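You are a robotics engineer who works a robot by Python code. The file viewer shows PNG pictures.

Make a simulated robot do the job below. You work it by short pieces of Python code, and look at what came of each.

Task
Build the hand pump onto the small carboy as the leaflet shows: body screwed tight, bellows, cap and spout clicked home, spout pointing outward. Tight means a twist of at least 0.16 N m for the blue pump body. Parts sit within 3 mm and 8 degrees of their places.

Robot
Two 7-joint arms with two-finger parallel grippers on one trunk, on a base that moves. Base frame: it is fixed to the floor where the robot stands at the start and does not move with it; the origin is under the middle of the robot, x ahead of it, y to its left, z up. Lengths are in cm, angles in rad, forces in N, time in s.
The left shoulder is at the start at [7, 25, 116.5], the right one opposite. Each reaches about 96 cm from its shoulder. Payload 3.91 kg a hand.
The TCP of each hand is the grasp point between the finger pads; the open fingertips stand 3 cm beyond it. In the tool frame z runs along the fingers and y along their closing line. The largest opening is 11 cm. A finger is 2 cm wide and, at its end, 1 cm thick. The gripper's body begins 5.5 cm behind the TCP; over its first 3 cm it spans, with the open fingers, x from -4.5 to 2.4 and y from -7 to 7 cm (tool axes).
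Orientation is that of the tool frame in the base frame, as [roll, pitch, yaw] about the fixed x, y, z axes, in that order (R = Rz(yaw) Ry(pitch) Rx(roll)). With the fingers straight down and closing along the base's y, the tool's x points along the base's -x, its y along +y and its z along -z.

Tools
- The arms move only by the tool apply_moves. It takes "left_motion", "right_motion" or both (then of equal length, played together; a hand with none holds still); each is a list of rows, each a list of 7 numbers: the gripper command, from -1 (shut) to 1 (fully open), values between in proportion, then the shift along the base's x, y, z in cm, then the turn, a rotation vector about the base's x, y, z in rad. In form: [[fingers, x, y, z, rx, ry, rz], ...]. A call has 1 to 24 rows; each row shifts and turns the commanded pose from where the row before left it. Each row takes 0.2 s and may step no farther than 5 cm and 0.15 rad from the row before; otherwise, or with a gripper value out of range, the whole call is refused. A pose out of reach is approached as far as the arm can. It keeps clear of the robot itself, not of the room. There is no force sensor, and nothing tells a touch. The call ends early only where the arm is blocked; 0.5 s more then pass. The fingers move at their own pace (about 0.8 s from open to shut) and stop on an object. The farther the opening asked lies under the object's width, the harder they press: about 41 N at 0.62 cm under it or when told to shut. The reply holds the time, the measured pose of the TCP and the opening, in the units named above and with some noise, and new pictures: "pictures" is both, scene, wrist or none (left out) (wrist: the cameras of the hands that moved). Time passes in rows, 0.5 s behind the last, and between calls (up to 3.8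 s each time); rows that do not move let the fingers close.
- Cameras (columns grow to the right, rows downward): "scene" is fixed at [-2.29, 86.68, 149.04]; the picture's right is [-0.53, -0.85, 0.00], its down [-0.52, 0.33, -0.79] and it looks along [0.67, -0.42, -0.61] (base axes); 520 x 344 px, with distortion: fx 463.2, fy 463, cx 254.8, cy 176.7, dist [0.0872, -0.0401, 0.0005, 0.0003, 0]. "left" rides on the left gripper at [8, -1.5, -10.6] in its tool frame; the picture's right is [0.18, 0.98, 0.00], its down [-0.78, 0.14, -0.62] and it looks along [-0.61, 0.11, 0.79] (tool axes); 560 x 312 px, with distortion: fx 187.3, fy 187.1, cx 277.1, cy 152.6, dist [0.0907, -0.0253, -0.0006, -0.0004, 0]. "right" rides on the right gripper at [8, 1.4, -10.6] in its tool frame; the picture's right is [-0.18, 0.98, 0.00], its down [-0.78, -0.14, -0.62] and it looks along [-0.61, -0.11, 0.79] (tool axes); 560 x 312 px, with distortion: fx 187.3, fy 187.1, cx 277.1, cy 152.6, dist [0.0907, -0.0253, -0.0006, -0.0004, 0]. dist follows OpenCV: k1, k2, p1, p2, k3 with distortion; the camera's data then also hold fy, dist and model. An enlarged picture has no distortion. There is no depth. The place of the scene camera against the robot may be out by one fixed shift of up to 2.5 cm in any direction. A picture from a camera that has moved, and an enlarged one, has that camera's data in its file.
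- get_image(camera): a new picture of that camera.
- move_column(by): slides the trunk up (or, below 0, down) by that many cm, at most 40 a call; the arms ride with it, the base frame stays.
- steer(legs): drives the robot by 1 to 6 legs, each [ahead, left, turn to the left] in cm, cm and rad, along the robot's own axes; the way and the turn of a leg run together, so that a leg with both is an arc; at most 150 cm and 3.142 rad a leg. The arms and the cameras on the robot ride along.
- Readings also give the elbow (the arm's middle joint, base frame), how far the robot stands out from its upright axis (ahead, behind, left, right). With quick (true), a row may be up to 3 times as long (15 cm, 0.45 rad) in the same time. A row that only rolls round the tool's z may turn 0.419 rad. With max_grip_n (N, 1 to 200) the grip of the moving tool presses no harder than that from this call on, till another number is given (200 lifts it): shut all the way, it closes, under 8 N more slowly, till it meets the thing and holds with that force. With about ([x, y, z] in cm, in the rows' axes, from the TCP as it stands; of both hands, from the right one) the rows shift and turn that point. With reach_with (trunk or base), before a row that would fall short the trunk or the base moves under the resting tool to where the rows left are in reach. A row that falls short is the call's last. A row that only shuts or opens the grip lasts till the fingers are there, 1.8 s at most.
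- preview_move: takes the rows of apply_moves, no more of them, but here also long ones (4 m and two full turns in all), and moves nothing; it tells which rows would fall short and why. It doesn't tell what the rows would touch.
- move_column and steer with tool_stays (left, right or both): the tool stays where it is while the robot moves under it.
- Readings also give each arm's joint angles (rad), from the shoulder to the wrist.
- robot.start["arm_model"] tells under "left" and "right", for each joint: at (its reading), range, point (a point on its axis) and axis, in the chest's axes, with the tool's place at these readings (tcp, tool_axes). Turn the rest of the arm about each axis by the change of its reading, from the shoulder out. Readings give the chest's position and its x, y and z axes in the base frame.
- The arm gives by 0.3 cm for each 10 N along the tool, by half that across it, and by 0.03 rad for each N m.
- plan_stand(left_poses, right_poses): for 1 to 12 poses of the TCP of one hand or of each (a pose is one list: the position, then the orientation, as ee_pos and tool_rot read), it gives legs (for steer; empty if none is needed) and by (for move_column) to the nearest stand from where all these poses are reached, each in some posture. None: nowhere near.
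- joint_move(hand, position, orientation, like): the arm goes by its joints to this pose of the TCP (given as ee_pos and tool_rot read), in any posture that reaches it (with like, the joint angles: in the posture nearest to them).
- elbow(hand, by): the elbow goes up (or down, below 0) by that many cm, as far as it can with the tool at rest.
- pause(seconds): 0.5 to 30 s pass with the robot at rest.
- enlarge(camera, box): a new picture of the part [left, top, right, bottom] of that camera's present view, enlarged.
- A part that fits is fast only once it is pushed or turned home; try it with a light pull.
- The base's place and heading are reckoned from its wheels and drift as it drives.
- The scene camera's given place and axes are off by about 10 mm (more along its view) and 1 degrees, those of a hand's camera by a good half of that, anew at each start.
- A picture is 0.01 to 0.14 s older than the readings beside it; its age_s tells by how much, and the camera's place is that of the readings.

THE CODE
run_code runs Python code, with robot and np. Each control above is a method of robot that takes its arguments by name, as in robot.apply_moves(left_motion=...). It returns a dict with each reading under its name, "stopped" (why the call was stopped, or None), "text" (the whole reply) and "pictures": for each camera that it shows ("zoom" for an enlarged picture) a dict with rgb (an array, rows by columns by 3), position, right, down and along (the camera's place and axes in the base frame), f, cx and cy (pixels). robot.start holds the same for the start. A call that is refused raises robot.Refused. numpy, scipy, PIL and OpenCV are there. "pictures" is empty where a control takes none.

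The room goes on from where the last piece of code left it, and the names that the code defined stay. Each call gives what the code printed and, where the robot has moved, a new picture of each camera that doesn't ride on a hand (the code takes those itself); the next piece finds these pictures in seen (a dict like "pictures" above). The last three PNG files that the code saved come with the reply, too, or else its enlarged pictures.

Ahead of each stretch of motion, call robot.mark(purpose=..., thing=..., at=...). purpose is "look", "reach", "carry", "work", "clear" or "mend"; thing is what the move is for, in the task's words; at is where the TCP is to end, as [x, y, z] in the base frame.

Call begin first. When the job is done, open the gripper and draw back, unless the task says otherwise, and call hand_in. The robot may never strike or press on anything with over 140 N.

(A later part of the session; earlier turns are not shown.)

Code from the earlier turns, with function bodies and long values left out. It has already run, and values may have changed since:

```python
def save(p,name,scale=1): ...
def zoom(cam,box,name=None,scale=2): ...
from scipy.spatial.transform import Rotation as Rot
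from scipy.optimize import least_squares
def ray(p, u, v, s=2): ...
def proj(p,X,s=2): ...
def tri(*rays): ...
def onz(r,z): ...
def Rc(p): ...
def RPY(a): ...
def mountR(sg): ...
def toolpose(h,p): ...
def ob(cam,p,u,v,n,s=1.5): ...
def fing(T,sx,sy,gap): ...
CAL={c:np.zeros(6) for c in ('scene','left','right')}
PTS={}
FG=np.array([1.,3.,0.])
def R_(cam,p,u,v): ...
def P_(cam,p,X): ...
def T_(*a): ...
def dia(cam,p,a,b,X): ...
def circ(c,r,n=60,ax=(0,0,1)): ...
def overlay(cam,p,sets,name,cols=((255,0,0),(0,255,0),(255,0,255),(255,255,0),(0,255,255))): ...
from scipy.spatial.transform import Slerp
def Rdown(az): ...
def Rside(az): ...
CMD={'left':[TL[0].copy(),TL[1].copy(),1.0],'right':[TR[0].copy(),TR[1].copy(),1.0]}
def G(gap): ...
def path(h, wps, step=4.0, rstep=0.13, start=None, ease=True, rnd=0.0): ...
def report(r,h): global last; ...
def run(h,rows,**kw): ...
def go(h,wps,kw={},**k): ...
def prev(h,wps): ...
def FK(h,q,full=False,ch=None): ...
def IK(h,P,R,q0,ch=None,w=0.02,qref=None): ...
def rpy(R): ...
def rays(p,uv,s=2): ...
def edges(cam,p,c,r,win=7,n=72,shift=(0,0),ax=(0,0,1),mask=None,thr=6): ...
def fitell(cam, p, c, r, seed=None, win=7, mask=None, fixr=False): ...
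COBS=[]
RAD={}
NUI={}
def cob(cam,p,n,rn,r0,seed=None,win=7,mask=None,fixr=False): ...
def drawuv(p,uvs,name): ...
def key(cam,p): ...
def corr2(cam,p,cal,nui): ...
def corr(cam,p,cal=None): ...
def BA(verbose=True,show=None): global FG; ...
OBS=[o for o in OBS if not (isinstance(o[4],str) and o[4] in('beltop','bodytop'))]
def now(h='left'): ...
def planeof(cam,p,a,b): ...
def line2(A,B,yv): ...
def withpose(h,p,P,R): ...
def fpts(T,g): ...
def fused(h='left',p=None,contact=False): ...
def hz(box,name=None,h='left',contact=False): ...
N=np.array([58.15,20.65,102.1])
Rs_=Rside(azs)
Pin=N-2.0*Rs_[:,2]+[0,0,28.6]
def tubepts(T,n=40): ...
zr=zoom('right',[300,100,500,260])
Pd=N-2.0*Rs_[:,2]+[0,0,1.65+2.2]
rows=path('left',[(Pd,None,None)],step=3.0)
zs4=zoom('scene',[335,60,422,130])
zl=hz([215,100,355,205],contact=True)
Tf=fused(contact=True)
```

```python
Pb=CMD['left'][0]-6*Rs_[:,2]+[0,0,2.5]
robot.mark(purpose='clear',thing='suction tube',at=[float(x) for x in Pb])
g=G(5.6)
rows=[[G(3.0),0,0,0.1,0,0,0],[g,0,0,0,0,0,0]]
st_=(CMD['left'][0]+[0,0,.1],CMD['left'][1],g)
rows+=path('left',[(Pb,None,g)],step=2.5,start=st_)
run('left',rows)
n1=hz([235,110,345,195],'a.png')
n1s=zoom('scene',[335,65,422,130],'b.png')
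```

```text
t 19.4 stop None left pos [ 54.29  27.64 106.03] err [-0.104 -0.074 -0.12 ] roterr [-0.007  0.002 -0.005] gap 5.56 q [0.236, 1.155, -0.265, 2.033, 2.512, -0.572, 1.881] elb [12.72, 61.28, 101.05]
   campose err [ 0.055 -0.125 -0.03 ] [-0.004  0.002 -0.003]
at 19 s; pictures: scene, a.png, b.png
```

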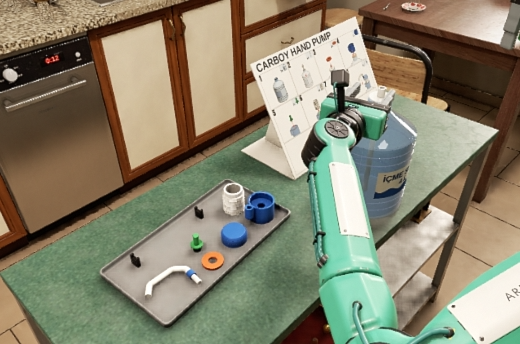

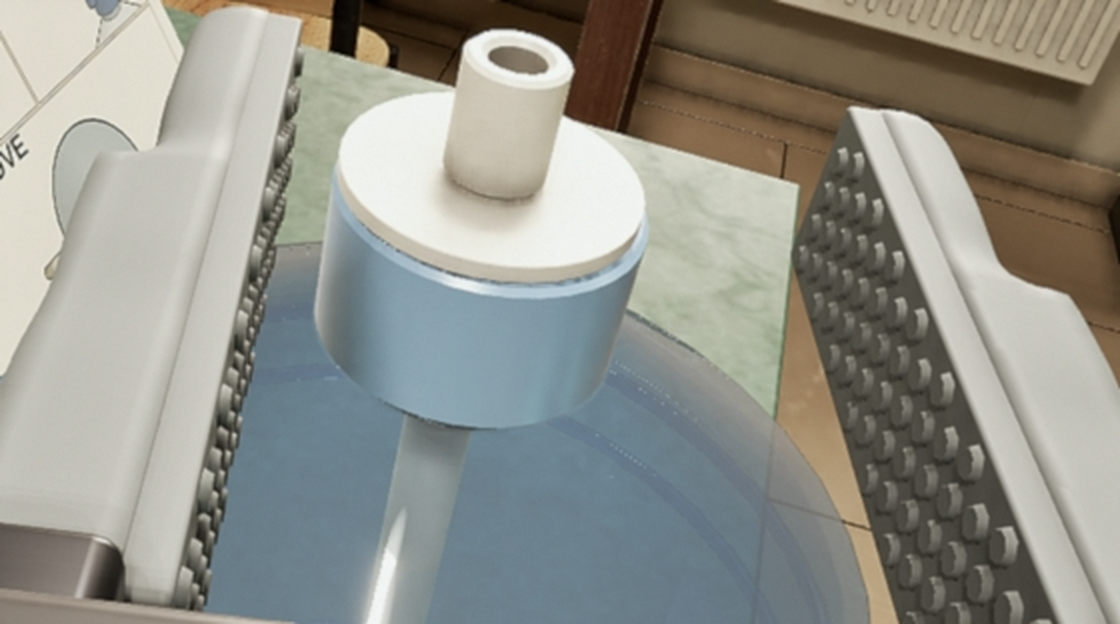

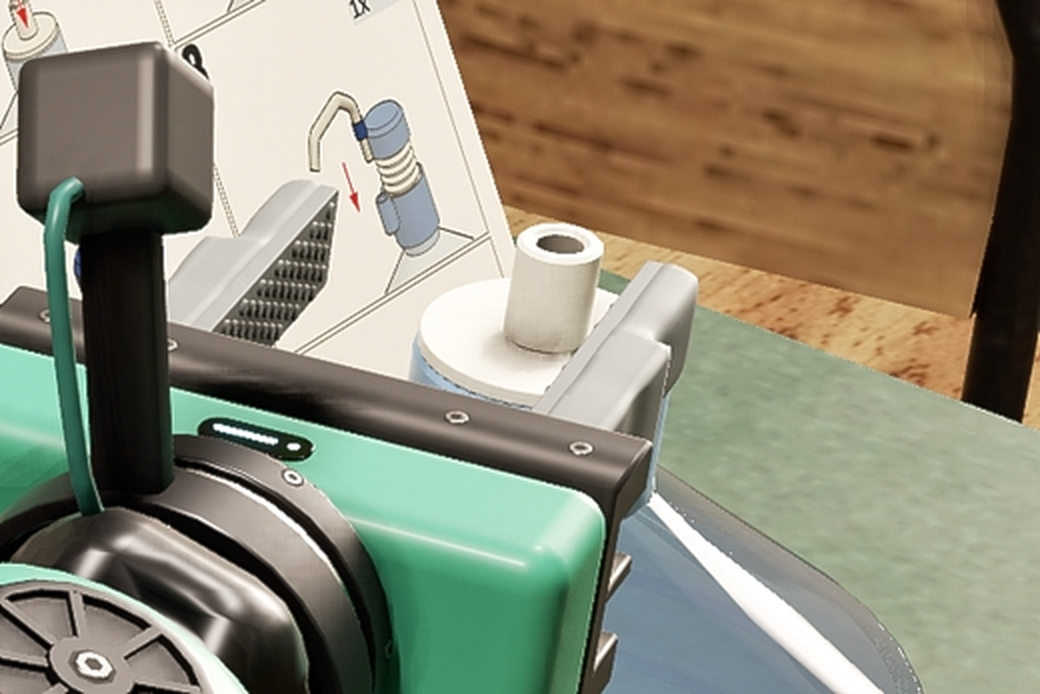

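```python
import inspect
Tf=fused();gp=last['left_finger_gap']
ob('left',n1,518,58,'stubtop',2);ob('scene',n1s,561,242,'stubtop',2);ob('left',n1,799,184,'tabR',4)
ob('left',n1,303,20,fing(Tf,1,-1,gp),4);ob('left',n1,848,108,fing(Tf,1,1,gp),3);ob('left',n1,791,262,fing(Tf,-1,1,gp),4)
ob('scene',n1s,339,187,fing(Tf,1,-1,gp),5);ob('scene',n1s,647,262,fing(Tf,1,1,gp),5)
PTS['stubtop']=N+[0,0,2.3]
COBS=[c for c in COBS if c[3]!='neck']
NS=np.array([.09,.09,.08,.003,.003,.003])
def BA(verbose=True,show=None):
    global FG
    names=sorted({o[4] for o in OBS if isinstance(o[4],str)}|{o[3] for o in COBS});rn=sorted({o[4] for o in COBS})
    for n in names:
        if n not in PTS: PTS[n]=tri(*[ray(corr(o[0],o[1]),o[2],o[3]) for o in OBS if isinstance(o[4],str) and o[4]==n])[0]
    ks=sorted({key(o[0],o[1]) for o in OBS+COBS if o[0]!='scene'});cams=['scene','left','right']
    x0=np.concatenate([CAL[c] for c in cams]+[FG]+[PTS[n] for n in names]+[[RAD[n] for n in rn]]+[NUI.get(k,np.zeros(6)) for k in ks])
    a=21+3*len(names);b=a+len(rn)
    def un(x): return {c:x[6*i:6*i+6] for i,c in enumerate(cams)},x[18:21],{n:x[21+3*i:24+3*i] for i,n in enumerate(names)},dict(zip(rn,x[a:b])),{k:x[b+6*i:b+6*i+6] for i,k in enumerate(ks)}
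    KO=[key(o[0],o[1]) for o in OBS];KC=[key(o[0],o[1]) for o in COBS]
    def res(x):
        cal,fg,P,rd,nui=un(x);out=[];cache={}
        def cq(cam,p,kk,own=False):
            k=(kk,own)
            if k not in cache: cache[k]=corr2(cam,p,cal,{} if own else nui)
            q=dict(cache[k]);q.update(f=p['f'],cx=p['cx'],cy=p['cy']);q.pop('dist',None);q.pop('fy',None);return q
        for (cam,p,u,v,n,s),kk in zip(OBS,KO):
            if isinstance(n,str): X=P[n];own=False
            else:
                _,T,sx,sy,g=n;X=T[0]+T[1]@np.array([sx*fg[0],sy*(g/2+fg[2]),fg[1]]);own=cam!='scene'
            out.append((proj(cq(cam,p,kk,own),X)[0]-[u,v])/s)
        for (cam,p,uv,n,r),kk in zip(COBS,KC):
            q=cq(cam,p,kk);c=P[n];D=rays(q,uv);X=q['position']+D*((c[2]-q['position'][2])/D[:,2])[:,None]
            k=np.linalg.norm(c-q['position'])/(2*p['f'])
            out.append((np.linalg.norm(X[:,:2]-c[:2],axis=1)-rd[r])/k/(1.0*np.sqrt(len(uv)/3)))
        out.append(cal['scene']/[2,2,2,.02,.02,.02])
        for c in cams[1:]: out.append(cal[c]/[.5,.5,.6,.011,.011,.011])
        out.append((fg-[1,3,0])/[.1,.1,.08])
        for k in ks: out.append(nui[k]/NS)
        return np.concatenate(out)
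    s=least_squares(res,x0,x_scale='jac',max_nfev=6);cal,FG,P,rd,nui=un(s.x)
    CAL.update(cal);PTS.update(P);RAD.update(rd);NUI.update(nui)
    sd=np.sqrt(np.diag(np.linalg.pinv(s.jac.T@s.jac)))
    if verbose:
        for i,c in enumerate(cams): print(c,CAL[c][:3],np.degrees(CAL[c][3:]),'sd',sd[6*i:6*i+3],np.degrees(sd[6*i+3:6*i+6]))
        print('FG',FG,{k:round(float(v),3) for k,v in rd.items()})
        for i,n in enumerate(names):
            if show is None or n in show: print(n,PTS[n],sd[21+3*i:24+3*i])
        for k in ks: print('nui',np.array(k[1:]),nui[k][:3],nui[k][3:]*1000)
        r=s.fun[:2*len(OBS)].reshape(-1,2);print('cost',s.cost,len(s.fun))
        for o,e in zip(OBS,r):
            if np.abs(e).max()>1.8: print('  out',o[0],o[4] if isinstance(o[4],str) else o[4][2:],o[2],o[3],e*o[5])
BA(show=['stubtop','washer','bodytop','valvetop','captop'])
zB2=zoom('scene',[175,218,262,276]);overlay('scene',zB2,[circ(PTS['washer'],2.25),circ(PTS['captop'],2.4),circ(PTS['valvetop'],.6)],'b.png')
S_=PTS['stubtop'];overlay('left',n1,[circ(S_,.75),circ(S_-[0,0,2.0],2.3),circ(S_-[0,0,2.4],2.47),circ(S_-[0,0,4.7],2.47)],'a.png')
W=PTS['washer']
Rw=Rdown(199)
prev('left',[([55,42,106],Slerp([0,1],Rot.from_matrix([Rs_,Rw]))(0.35).as_matrix(),0),([W[0],W[1],88],Rw,0),([W[0],W[1],79.5],Rw,0),([W[0],W[1],88],Rw,0),([58,35,110],Rdown(180),0),([58.15,20.65,110],Rdown(180),0),([58.15,20.65,105.5],Rdown(180),0)]);
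```

```text
scene [-0.184 -0.166  1.184] [-0.077 -1.128 -0.006] sd [0.127 0.168 0.127] [0.097 0.078 0.097]
left [-0.797 -0.256  0.961] [-0.469 -0.817  0.064] sd [0.041 0.048 0.076] [0.159 0.134 0.117]
right [0.206 0.055 0.001] [0.04  0.191 0.022] sd [0.063 0.076 0.079] [0.237 0.199 0.106]
FG [0.975 2.941 0.08 ] {'bel_in': 1.684, 'body_out': 2.951, 'wash_out': 2.252}
bodytop [64.912 45.168 80.911] [0.073 0.064 0.094]
captop [61.726 53.978 78.788] [0.082 0.067 0.113]
stubtop [ 58.016  20.779 104.536] [0.182 0.227 0.157]
valvetop [63.218 62.089 80.417] [0.086 0.065 0.116]
washer [58.362 60.939 76.894] [0.082 0.069 0.123]
nui [ 25.57  43.3  137.63] [ 0.049  0.012 -0.013] [ 0.484 -0.845  0.762]
nui [ 50.71  37.75 114.03] [ 0.01  -0.016 -0.005] [-1.241  0.376  0.527]
nui [ 76.58  46.99 104.57] [ 0.005 -0.03  -0.029] [ 0.461  1.371 -0.302]
nui [ 34.15   5.91 129.25] [0.004 0.002 0.012] [0.314 0.165 1.47 ]
cost 18.51274140669221 871
every row is in reach
at 19 s; pictures: scene, b.png, a.png
```

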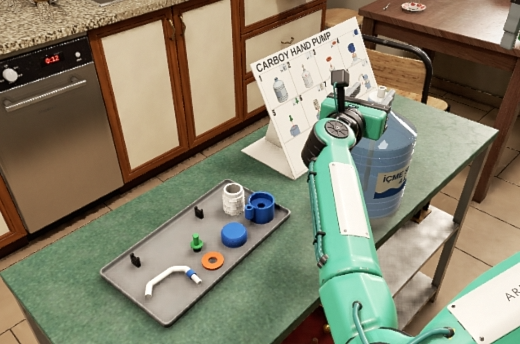

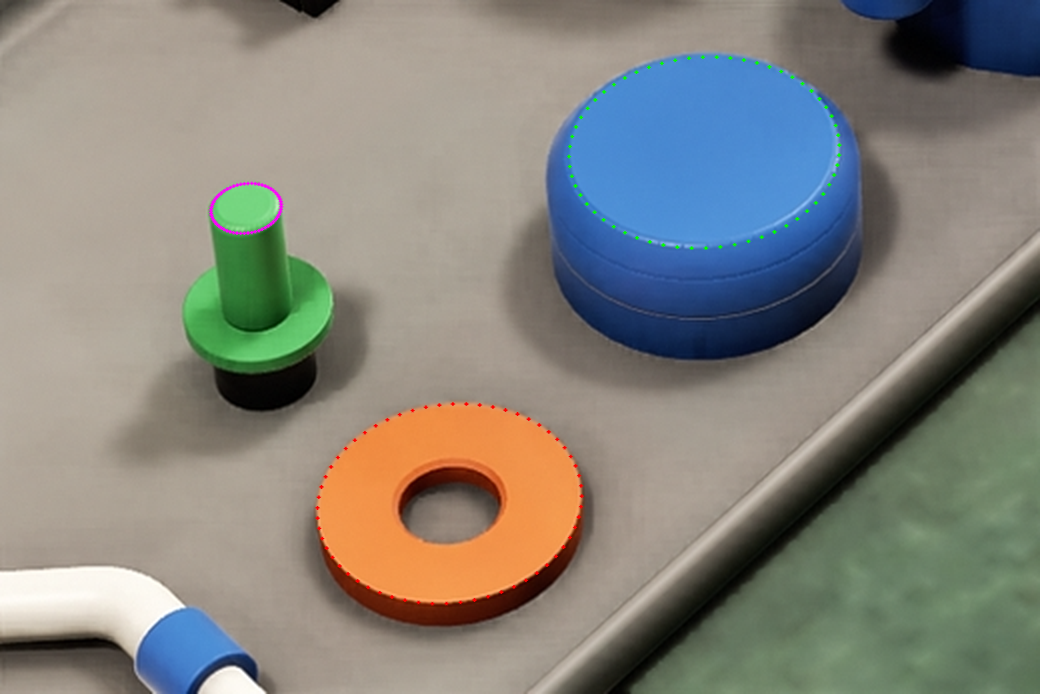

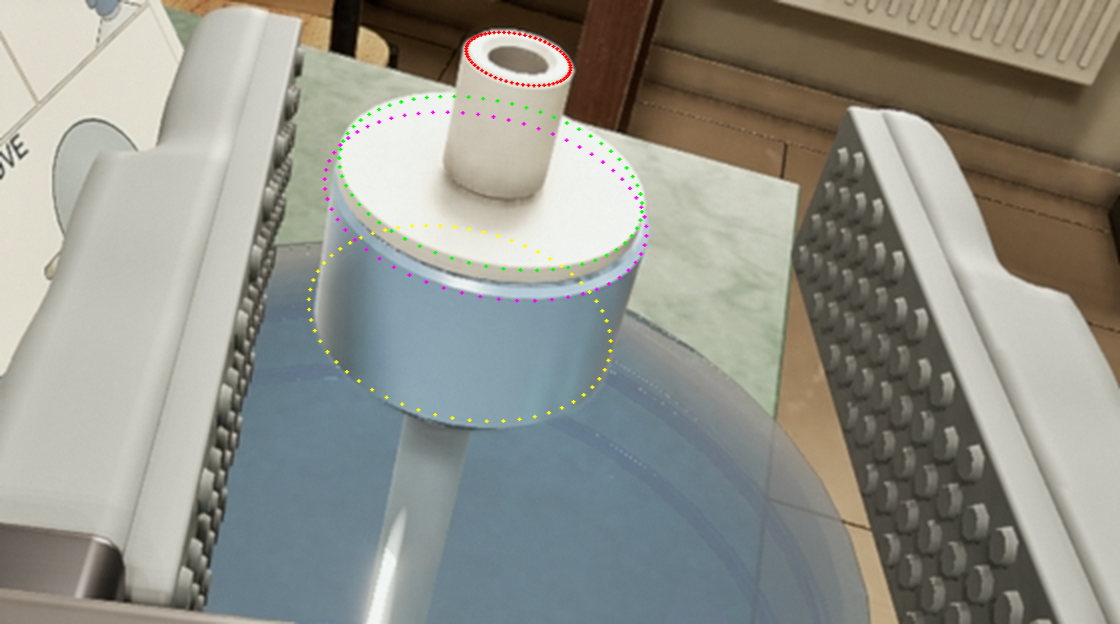

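```python
robot.mark(purpose='reach',thing='orange washer',at=[float(W[0]),float(W[1]),79.45])
g=G(5.8)
go('left',[([55,42,105],Slerp([0,1],Rot.from_matrix([Rs_,Rw]))(0.4).as_matrix(),g),([W[0],W[1],89],Rw,g),([W[0],W[1],84.5],Rw,g)],step=3.8,rnd=1.2)
w1=hz([205,50,365,175],'a.png')
ws=zoom('scene',[175,200,275,290],'b.png')
Tf=fused()
c,r,uv=fitell('left',w1,W,2.25,win=10);print(c,r,len(uv),c-W,'tool',Tf[1].T@(c-Tf[0]))
overlay('left',w1,[circ(W,2.25),circ(PTS['valvetop'],.6)],'a.png')
```

```text
t 24.6 stop None left pos [58.47 60.98 84.43] err [ 0.108  0.041 -0.07 ] roterr [-0.004  0.003 -0.   ] gap 5.77 q [0.773, 1.121, -0.726, 1.304, 1.241, -1.578, 0.375] elb [20.87, 60.56, 104.05]
   campose err [0.165 0.013 0.071] [-0.002  0.001 -0.   ]
[58.339 60.99  76.894] 2.257155693328718 72 [-0.023  0.051  0.   ] tool [0.078 0.078 7.582]
at 25 s; pictures: scene, b.png, a.png
```

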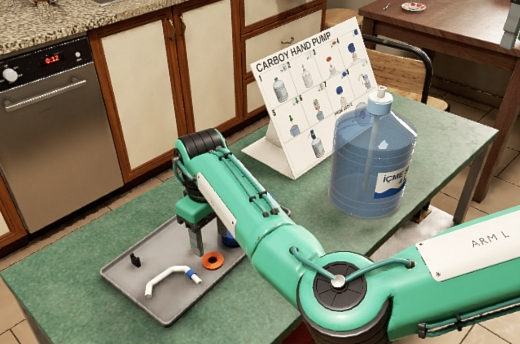

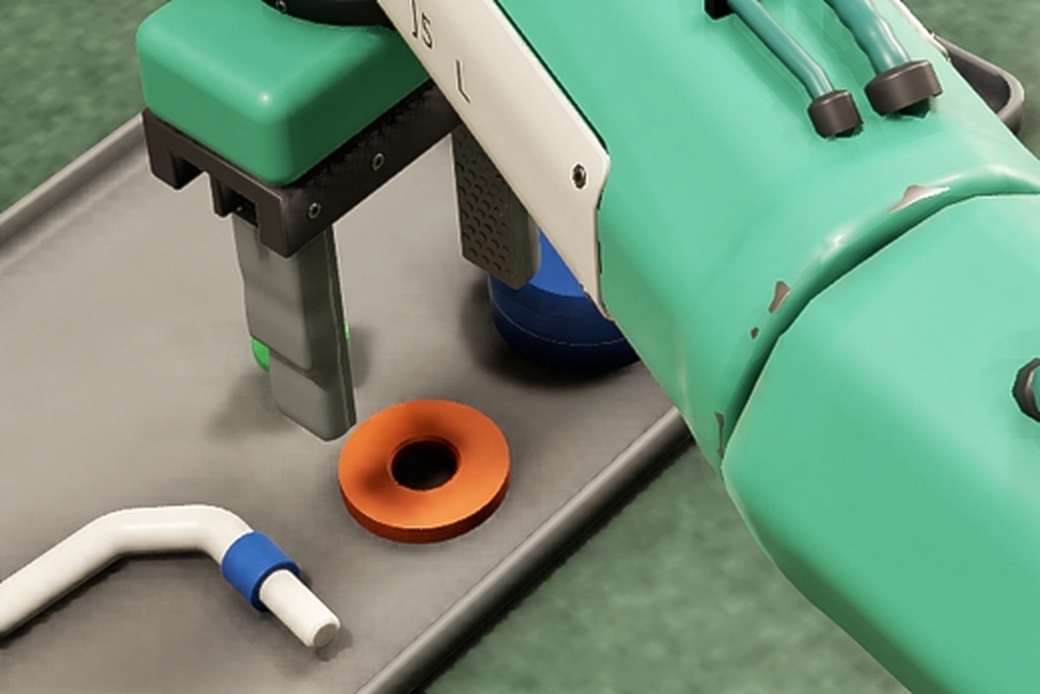

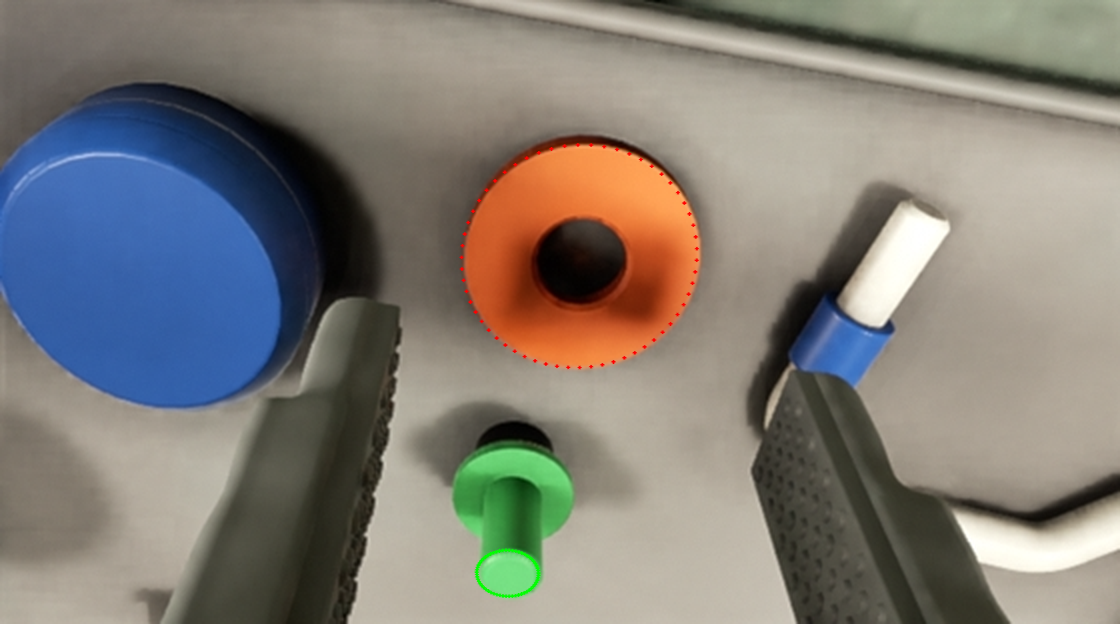

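```python
cob('left',w1,'washer','wash_out',2.25,win=6);ob('left',w1,508,573,'valvetop',2.5)
n2s=zoom('scene',[350,75,410,120])
go('left',[([W[0]-0.03,W[1]+0.02,79.47],Rw,G(5.4))],step=1.6)
w2=hz([215,75,375,185],'a.png');Tf=fused()
c,r,uv=fitell('left',w2,W,2.25,win=10);print(c,r,len(uv),c-W,'tool',Tf[1].T@(c-Tf[0]))
if np.linalg.norm((c-Tf[0])[:2])<0.35:
    run('left',[[-1,0,0,0,0,0,0]],max_grip_n=20)
w3=hz([215,75,375,185],'b.png');Tf=fused()
c,r,uv=fitell('left',w3,W,2.25,win=10);print(c,r,len(uv),c-W,'tool',Tf[1].T@(c-Tf[0]))
save(n2s,'c.png',2)
```

```text
left washer wash_out [58.339 60.99  76.894] 2.257 72
t 26.1 stop None left pos [58.33 60.93 79.46] err [-0.002 -0.029 -0.01 ] roterr [0.002 0.004 0.001] gap 5.51 q [0.737, 1.093, -0.777, 1.251, 1.229, -1.48, 0.361] elb [21.1, 59.94, 102.92]
   campose err [ 0.054  0.135 -0.023] [0.003 0.002 0.   ]
[58.269 60.982 76.894] 2.266273255758674 72 [-0.093  0.043  0.   ] tool [0.06  0.025 2.566]
t 26.9 stop None left pos [58.34 60.92 79.51] err [ 0.008 -0.039  0.04 ] roterr [-0.     0.005  0.001] gap 4.41 q [0.738, 1.093, -0.775, 1.251, 1.23, -1.482, 0.36] elb [21.51, 59.94, 103.09]
   campose err [ 0.1   -0.024  0.034] [0.002 0.004 0.   ]
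[58.296 60.922 76.894] 2.261236484204704 64 [-0.066 -0.018  0.   ] tool [0.051 0.003 2.605]
at 27 s; pictures: scene, a.png, b.png, c.png
```

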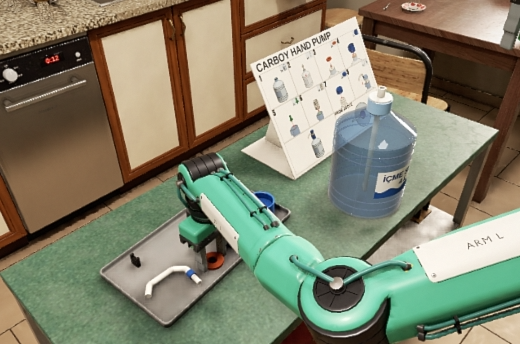

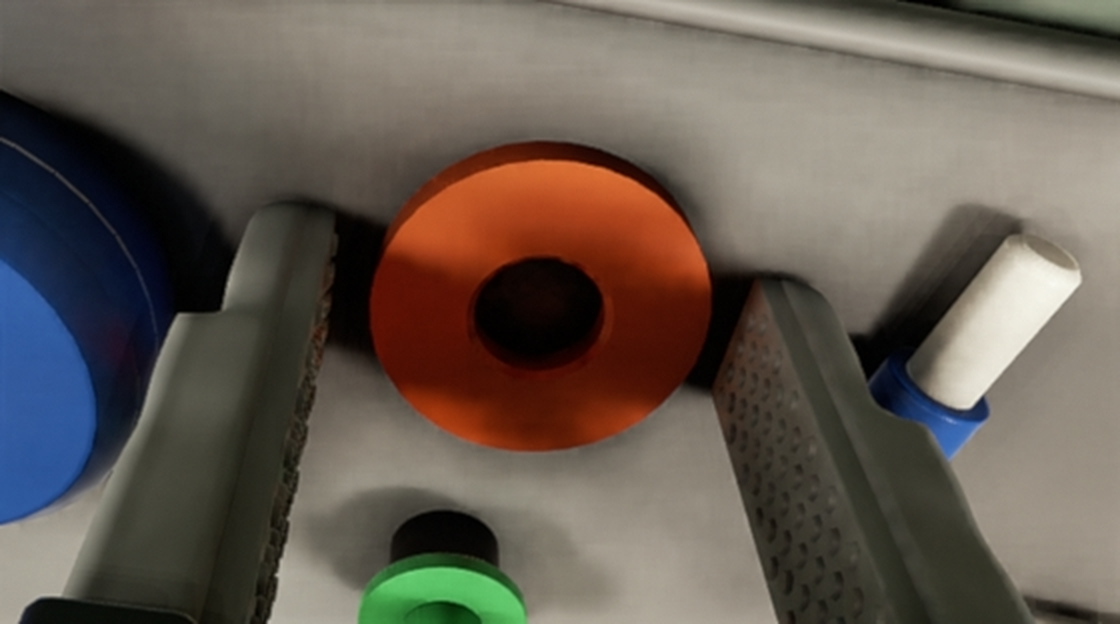

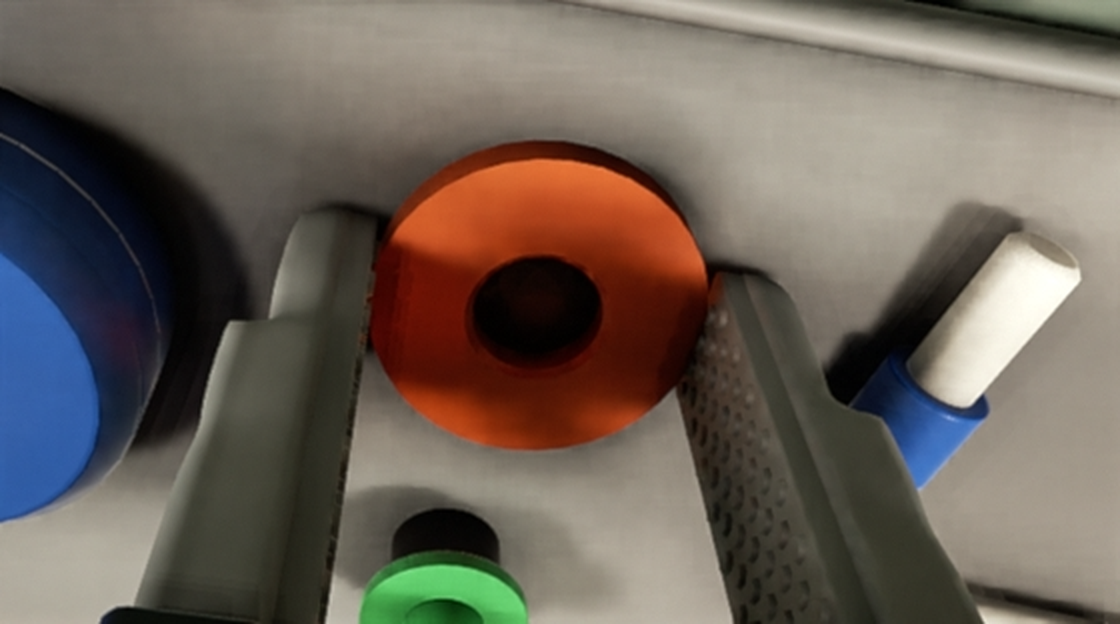

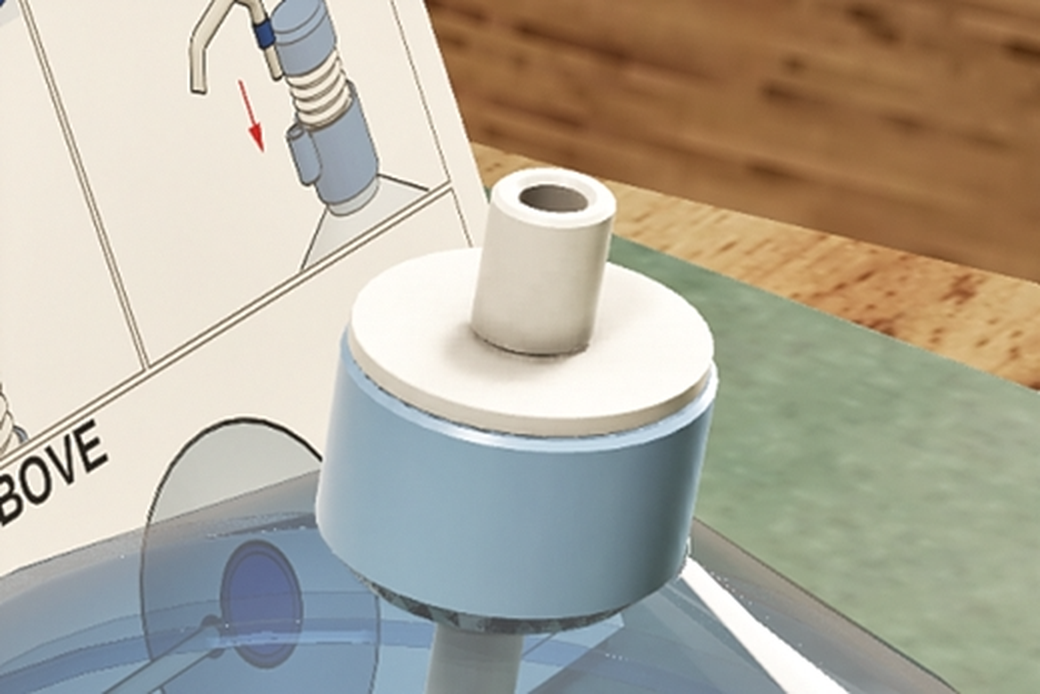

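```python
S_=PTS['stubtop'].copy()
robot.mark(purpose='carry',thing='orange washer',at=[float(S_[0]),float(S_[1]),105.8])
P0=CMD['left'][0].copy()
rows=path('left',[(P0+[0,0,7],None,None),([58,38,111],None,None),([S_[0],S_[1],113.3],None,None)],step=3.8,rnd=1.5)
print(robot.preview_move(left_motion=rows)['text'])
run('left',rows)
w4=hz([225,50,365,185]);Tf=fused()
overlay('left',w4,[circ(Tf[0]+Tf[1]@[.05,0,2.6],2.25),circ(S_,.75),circ(S_-[0,0,2],2.3)],'a.png')
```

```text
every row is in reach
t 30.8 stop None left pos [ 57.95  20.77 113.22] err [-0.066 -0.009 -0.08 ] roterr [0.001 0.003 0.002] gap 4.41 q [1.784, 0.735, -1.45, 1.73, 1.773, -1.805, 1.361] elb [37.17, 50.43, 123.78]
   campose err [-0.014  0.01  -0.008] [0.001 0.003 0.002]
at 31 s; pictures: scene, a.png
```

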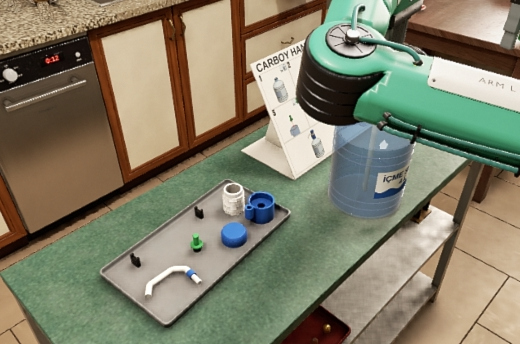

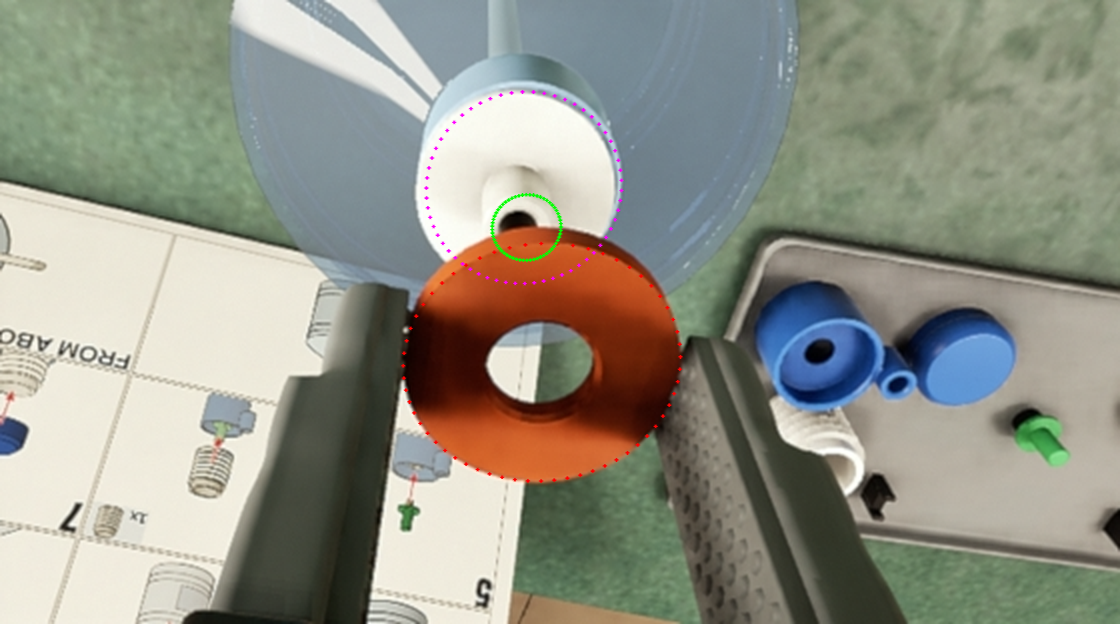

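```python
w5=hz([248,58,341,110]);
PTS['flange']=S_-[0,0,2.0]
u1=cob('left',w5,'flange','fl_out',2.3,seed=None,win=16,mask=lambda a,b:b<430)
u2=cob('left',w5,'stubtop','stub_in',0.4,seed=None,win=16,mask=lambda a,b:b<470) if False else []
drawuv(w5,[u1],'a.png')
u3=cob('scene',n2s,'flange','fl_out',2.3,win=6,mask=lambda a,b:not(465<a<620 and b<300));u4=cob('scene',n2s,'stubtop','stub_in',.42,seed=(553,198),win=5);drawuv(n2s,[u3,u4],'b.png')
u5=cob('left',n1,'flange','fl_out',2.3,win=6,mask=lambda a,b:not(445<a<575 and b<150));u6=cob('left',n1,'stubtop','stub_in',.42,seed=(518,59),win=5);drawuv(n1,[u5,u6],'c.png')
```

```text
left flange fl_out [ 58.463  20.684 102.536] 2.628 17
scene flange fl_out [ 57.846  20.902 102.536] 2.57 15
scene stubtop stub_in [ 57.972  20.848 104.536] 0.413 55
left flange fl_out [ 58.028  20.777 102.536] 2.681 18
left stubtop stub_in [ 57.988  20.837 104.536] 0.407 60
at 31 s; pictures: a.png, b.png, c.png
```

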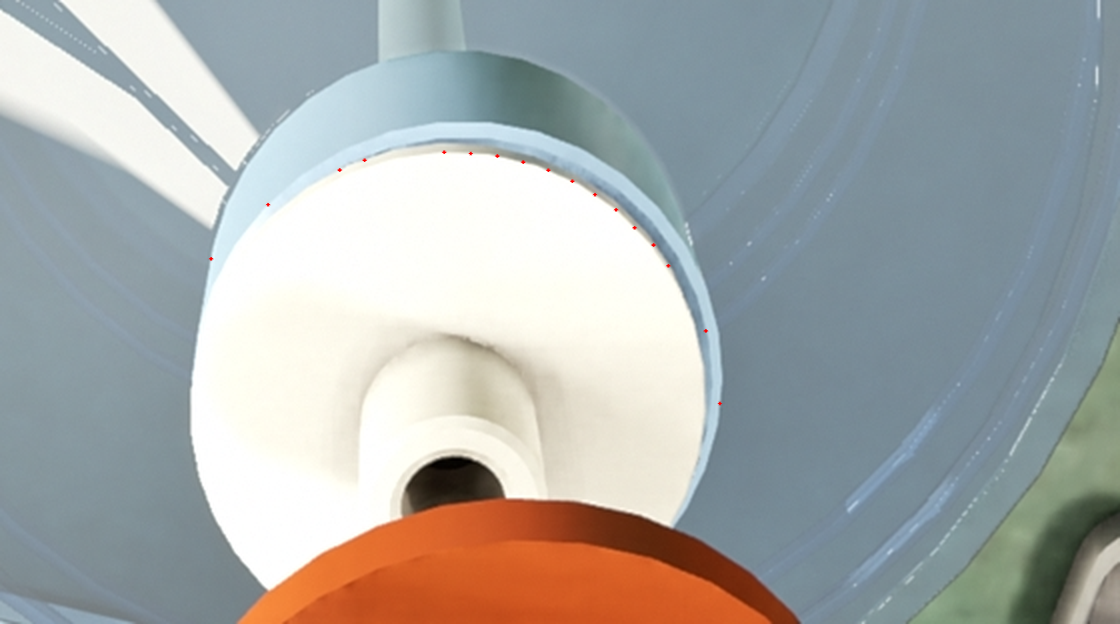

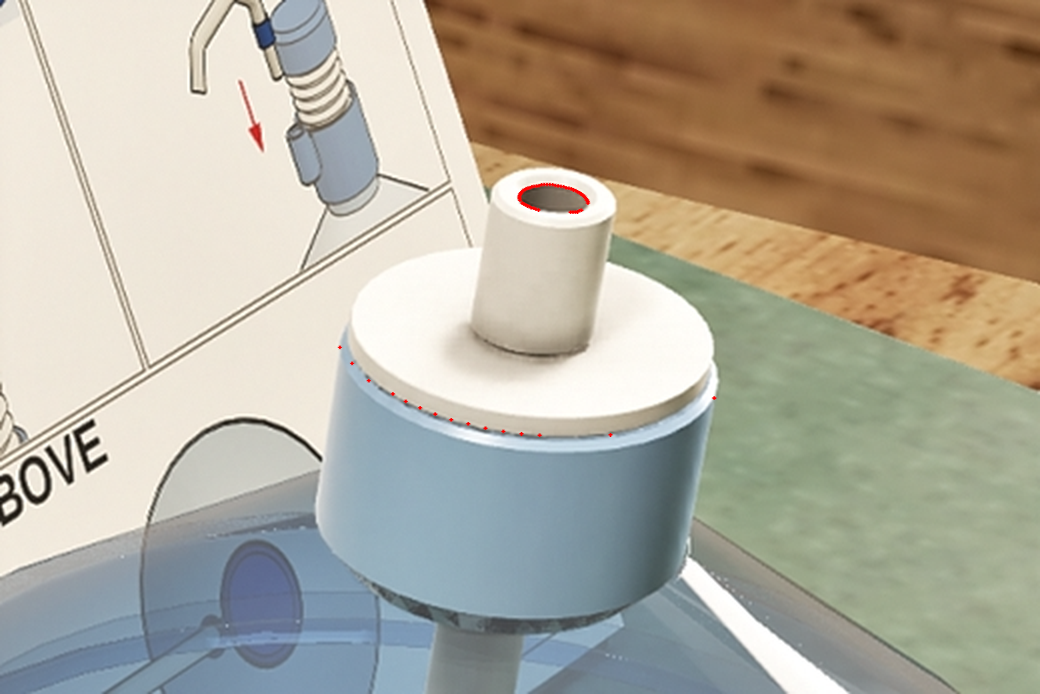

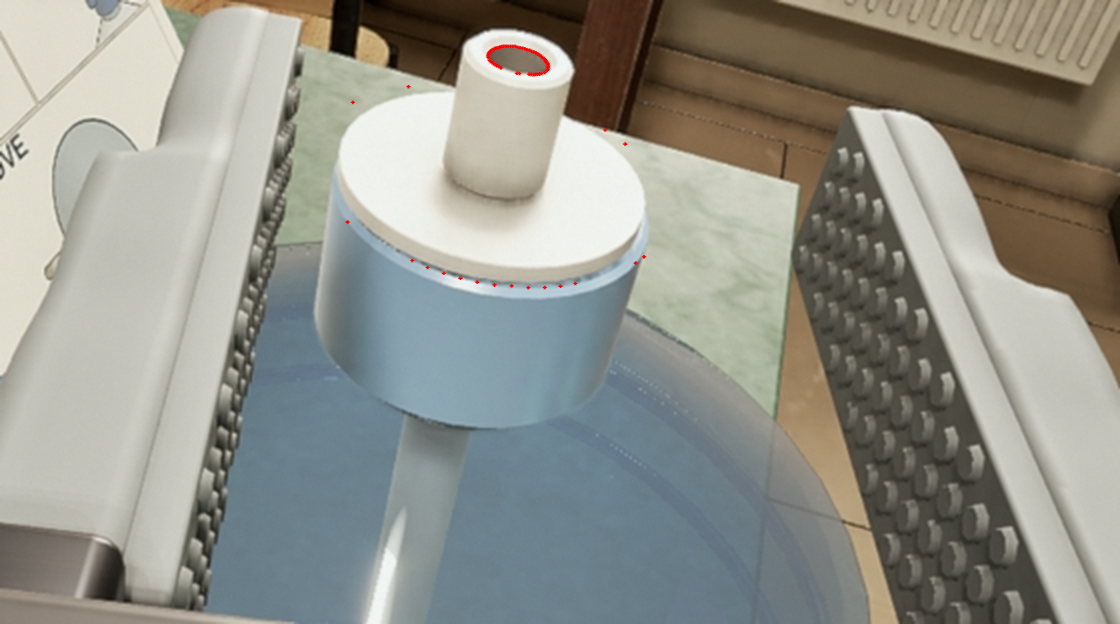

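```python
COBS=[c for c in COBS if c[3]!='flange'];RAD.pop('fl_out')
OBS=[o for o in OBS if not(isinstance(o[4],str) and o[4]=='stubtop')]
RAD['stub_in']=.41
u2=cob('left',w5,'stubtop','stub_in',0.41,seed=(451,503),win=7,mask=lambda a,b:b<494,fixr=True);drawuv(w5,[u2],'a.png')
ob('left',w4,1057,456,'valvetop',2.5);ob('left',w4,899,383,'sock',2);ob('left',w4,819,351,'bodyhole',2);ob('left',w4,965,362,'captop',2.5)
BA(show=['stubtop','bodytop','valvetop','captop','sock'])
S_=PTS['stubtop'].copy()
Tf=fused();print('stub in tool',Tf[1].T@(S_-Tf[0]))
c,r,uv=fitell('left',w4,Tf[0]+Tf[1]@[.05,0,2.6],2.25,win=6);print(Tf[1].T@(c-Tf[0]),r,len(uv))
```

```text
left stubtop stub_in [ 58.114  20.629 104.536] 0.41 31
scene [-0.179 -0.136  1.174] [-0.057 -1.13  -0.019] sd [0.118 0.157 0.113] [0.091 0.073 0.083]
left [-0.81  -0.267  0.946] [-0.503 -0.78   0.085] sd [0.037 0.043 0.067] [0.137 0.121 0.111]
right [ 0.209  0.048 -0.013] [0.017 0.184 0.016] sd [0.062 0.074 0.074] [0.233 0.195 0.105]
FG [0.977 2.944 0.085] {'bel_in': 1.684, 'body_out': 2.952, 'stub_in': 0.419, 'wash_out': 2.253}
bodytop [64.898 45.173 80.93 ] [0.058 0.051 0.078]
captop [61.719 53.974 78.787] [0.066 0.056 0.093]
sock [63.733 48.994 81.51 ] [0.061 0.052 0.083]
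stubtop [ 58.135  20.668 104.424] [0.059 0.06  0.06 ]
valvetop [63.201 62.089 80.432] [0.068 0.055 0.093]
nui [ 25.57  43.3  137.63] [ 0.053  0.011 -0.019] [ 0.894 -1.254  0.119]
nui [ 50.71  37.75 114.03] [-0.052 -0.015 -0.011] [-0.591 -0.237  0.315]
nui [ 50.93  16.78 123.87] [ 0.008 -0.025 -0.003] [-0.562  0.188  1.603]
nui [51.39 57.02 95.1 ] [-0.021 -0.005  0.003] [ 0.112 -0.449 -0.684]
nui [ 76.58  46.99 104.57] [ 0.01  -0.023 -0.019] [ 0.162  1.535 -0.207]
nui [ 34.15   5.91 129.25] [ 0.012 -0.001  0.009] [0.317 0.322 1.274]
cost 27.79007049616284 1107
  out left captop 965 362 [3.828 4.944]
stub in tool [-0.139 -0.168  8.83 ]
[0.071 0.016 2.6  ] 2.260720369157701 64
at 31 s; pictures: a.png
```

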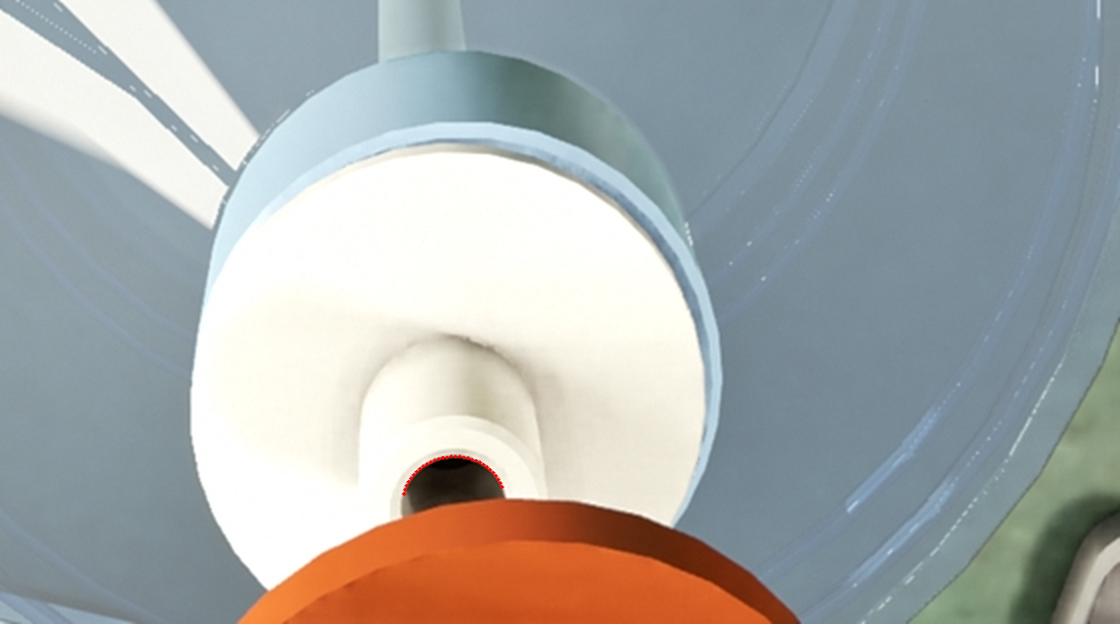

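```python
tgt=S_-Rw@[.07,.016,0];tgt[2]=107.95
go('left',[(tgt,Rw,None)],step=1.8)
w6=hz([245,85,338,165]);Tf=fused()
overlay('left',w6,[circ(Tf[0]+Tf[1]@[.07,0.016,2.6],2.25),circ(S_,.75),circ(S_,.42),circ(S_-[0,0,2],2.3)],'a.png')
print('stub in tool',Tf[1].T@(S_-Tf[0]))
```

```text
t 32.3 stop None left pos [ 58.22  20.63 107.88] err [ 0.014 -0.045 -0.07 ] roterr [0.001 0.003 0.002] gap 4.41 q [1.702, 0.749, -1.475, 1.765, 1.702, -1.735, 1.363] elb [37.32, 50.97, 121.22]
   campose err [ 0.012 -0.031  0.007] [ 0.001  0.005 -0.   ]
stub in tool [0.056 0.042 3.489]
at 32 s; pictures: scene, a.png
```

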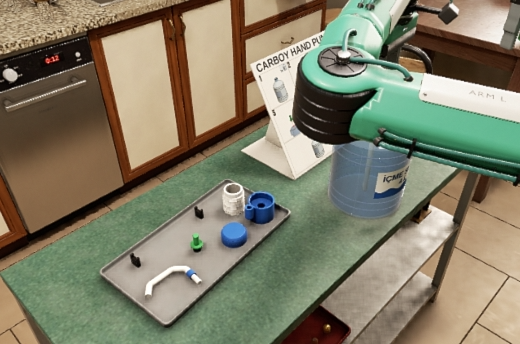

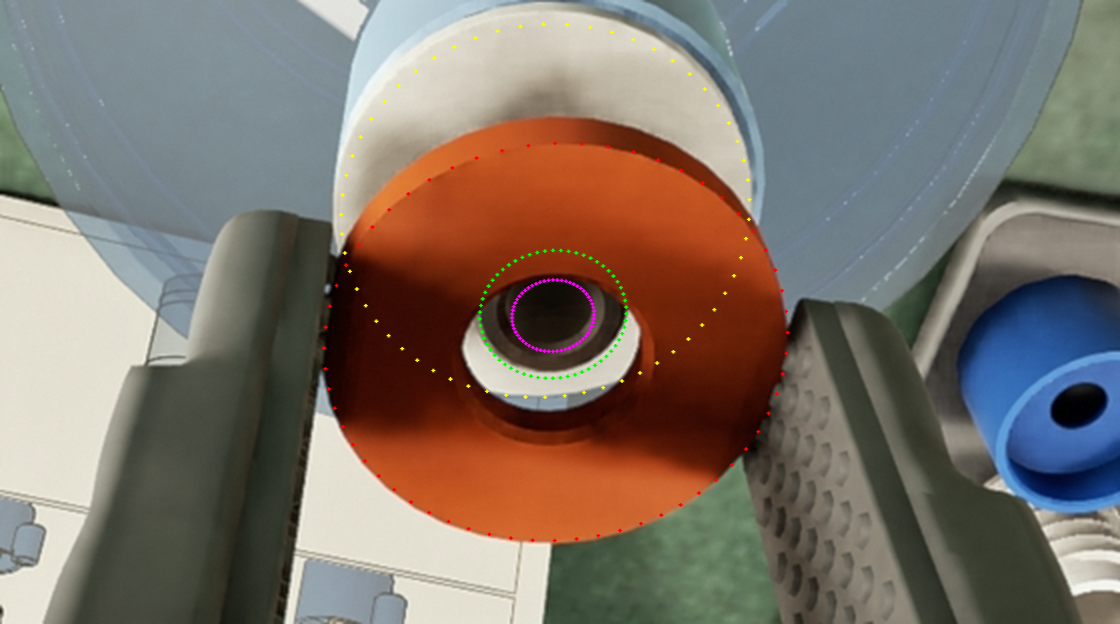

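```python
t2=CMD['left'][0]+Rw@[.04,0,0];t2[2]=105.55
go('left',[(t2,Rw,None)],step=0.9)
w7=hz([245,85,338,165],contact=True);Tf=fused(contact=True)
overlay('left',w7,[circ(Tf[0]+Tf[1]@[.07,0.016,2.6],2.25),circ(S_,.75),circ(S_,.42),circ(S_-[0,0,2],2.3)],'a.png')
```

```text
t 33.8 stop None left pos [ 58.17  20.63 105.53] err [ 0.001 -0.032 -0.02 ] roterr [0.001 0.003 0.002] gap 4.41 q [1.684, 0.756, -1.51, 1.778, 1.679, -1.691, 1.363] elb [37.09, 51.25, 120.41]
   campose err [0.163 0.116 0.088] [ 0.002  0.003 -0.   ]
at 34 s; pictures: scene, a.png
```

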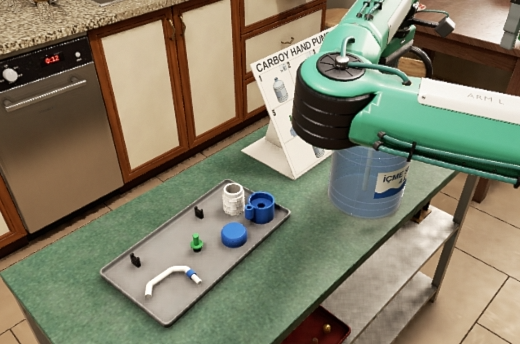

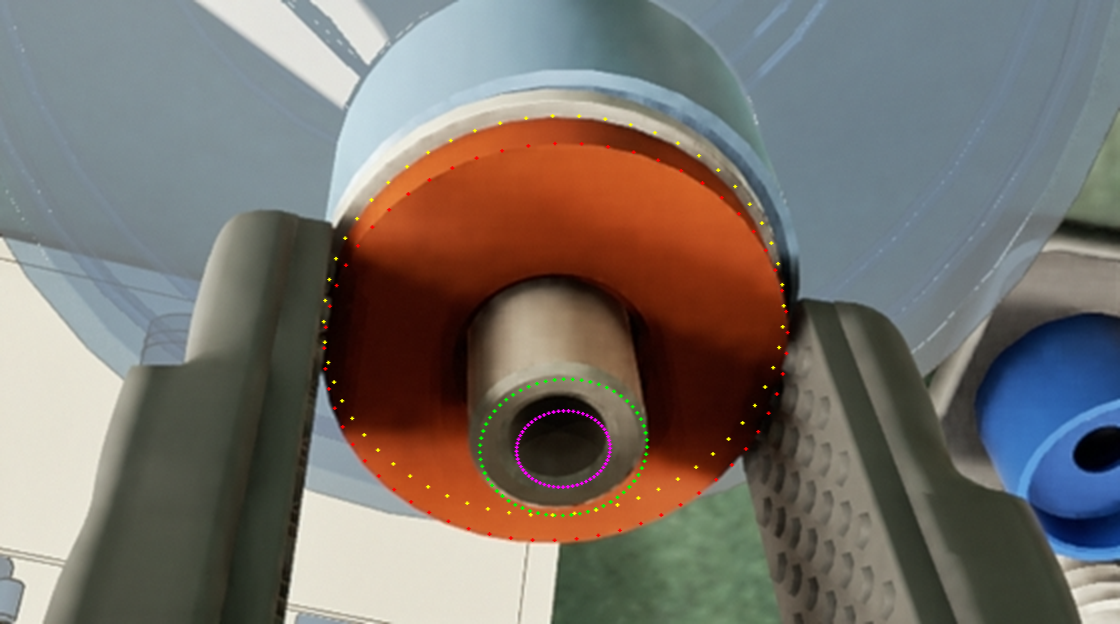

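```python
Pc=CMD['left'][0]+[0,0,5.0]
robot.mark(purpose='clear',thing='orange washer',at=[float(x) for x in Pc])
g=G(7.0)
rows=[[G(4.6),0,0,-0.05,0,0,0],[G(5.6),0,0,0,0,0,0]]
rows+=path('left',[(Pc,None,g)],step=2.2,start=(CMD['left'][0]+[0,0,-.05],CMD['left'][1],G(5.8)))
run('left',rows)
w8=hz([245,68,338,140]);Tf=fused()
PTS['washtop']=S_-[0,0,1.5]
u1=cob('left',w8,'stubtop','stub_in',0.41,win=9,fixr=True);c,r,u2=fitell('left',w8,PTS['washtop'],2.25,win=8);print(c,r)
drawuv(w8,[u1,u2],'a.png')
zA2=zoom('scene',[195,168,282,226]);b=PTS['bodytop']
c,r,u3=fitell('scene',zA2,[70.02,49.37,82.33],1.68,win=10);print('bellows',c,r)
overlay('scene',zA2,[circ(c,1.68),circ(b,2.95),circ(PTS['sock'],.95)],'b.png')
```

```text
t 36.0 stop None left pos [ 58.11  20.7  110.49] err [-0.059  0.038 -0.06 ] roterr [ 0.002  0.006 -0.   ] gap 6.96 q [1.744, 0.742, -1.463, 1.747, 1.738, -1.77, 1.361] elb [37.16, 50.76, 122.31]
   campose err [ 0.148 -0.02  -0.073] [-0.001  0.004  0.   ]
left stubtop stub_in [ 58.123  20.588 104.424] 0.419 37
[ 58.204  20.66  102.924] 2.2681467423609063
bellows [70.164 49.313 82.33 ] 1.6858839568778967
at 36 s; pictures: scene, a.png, b.png
```

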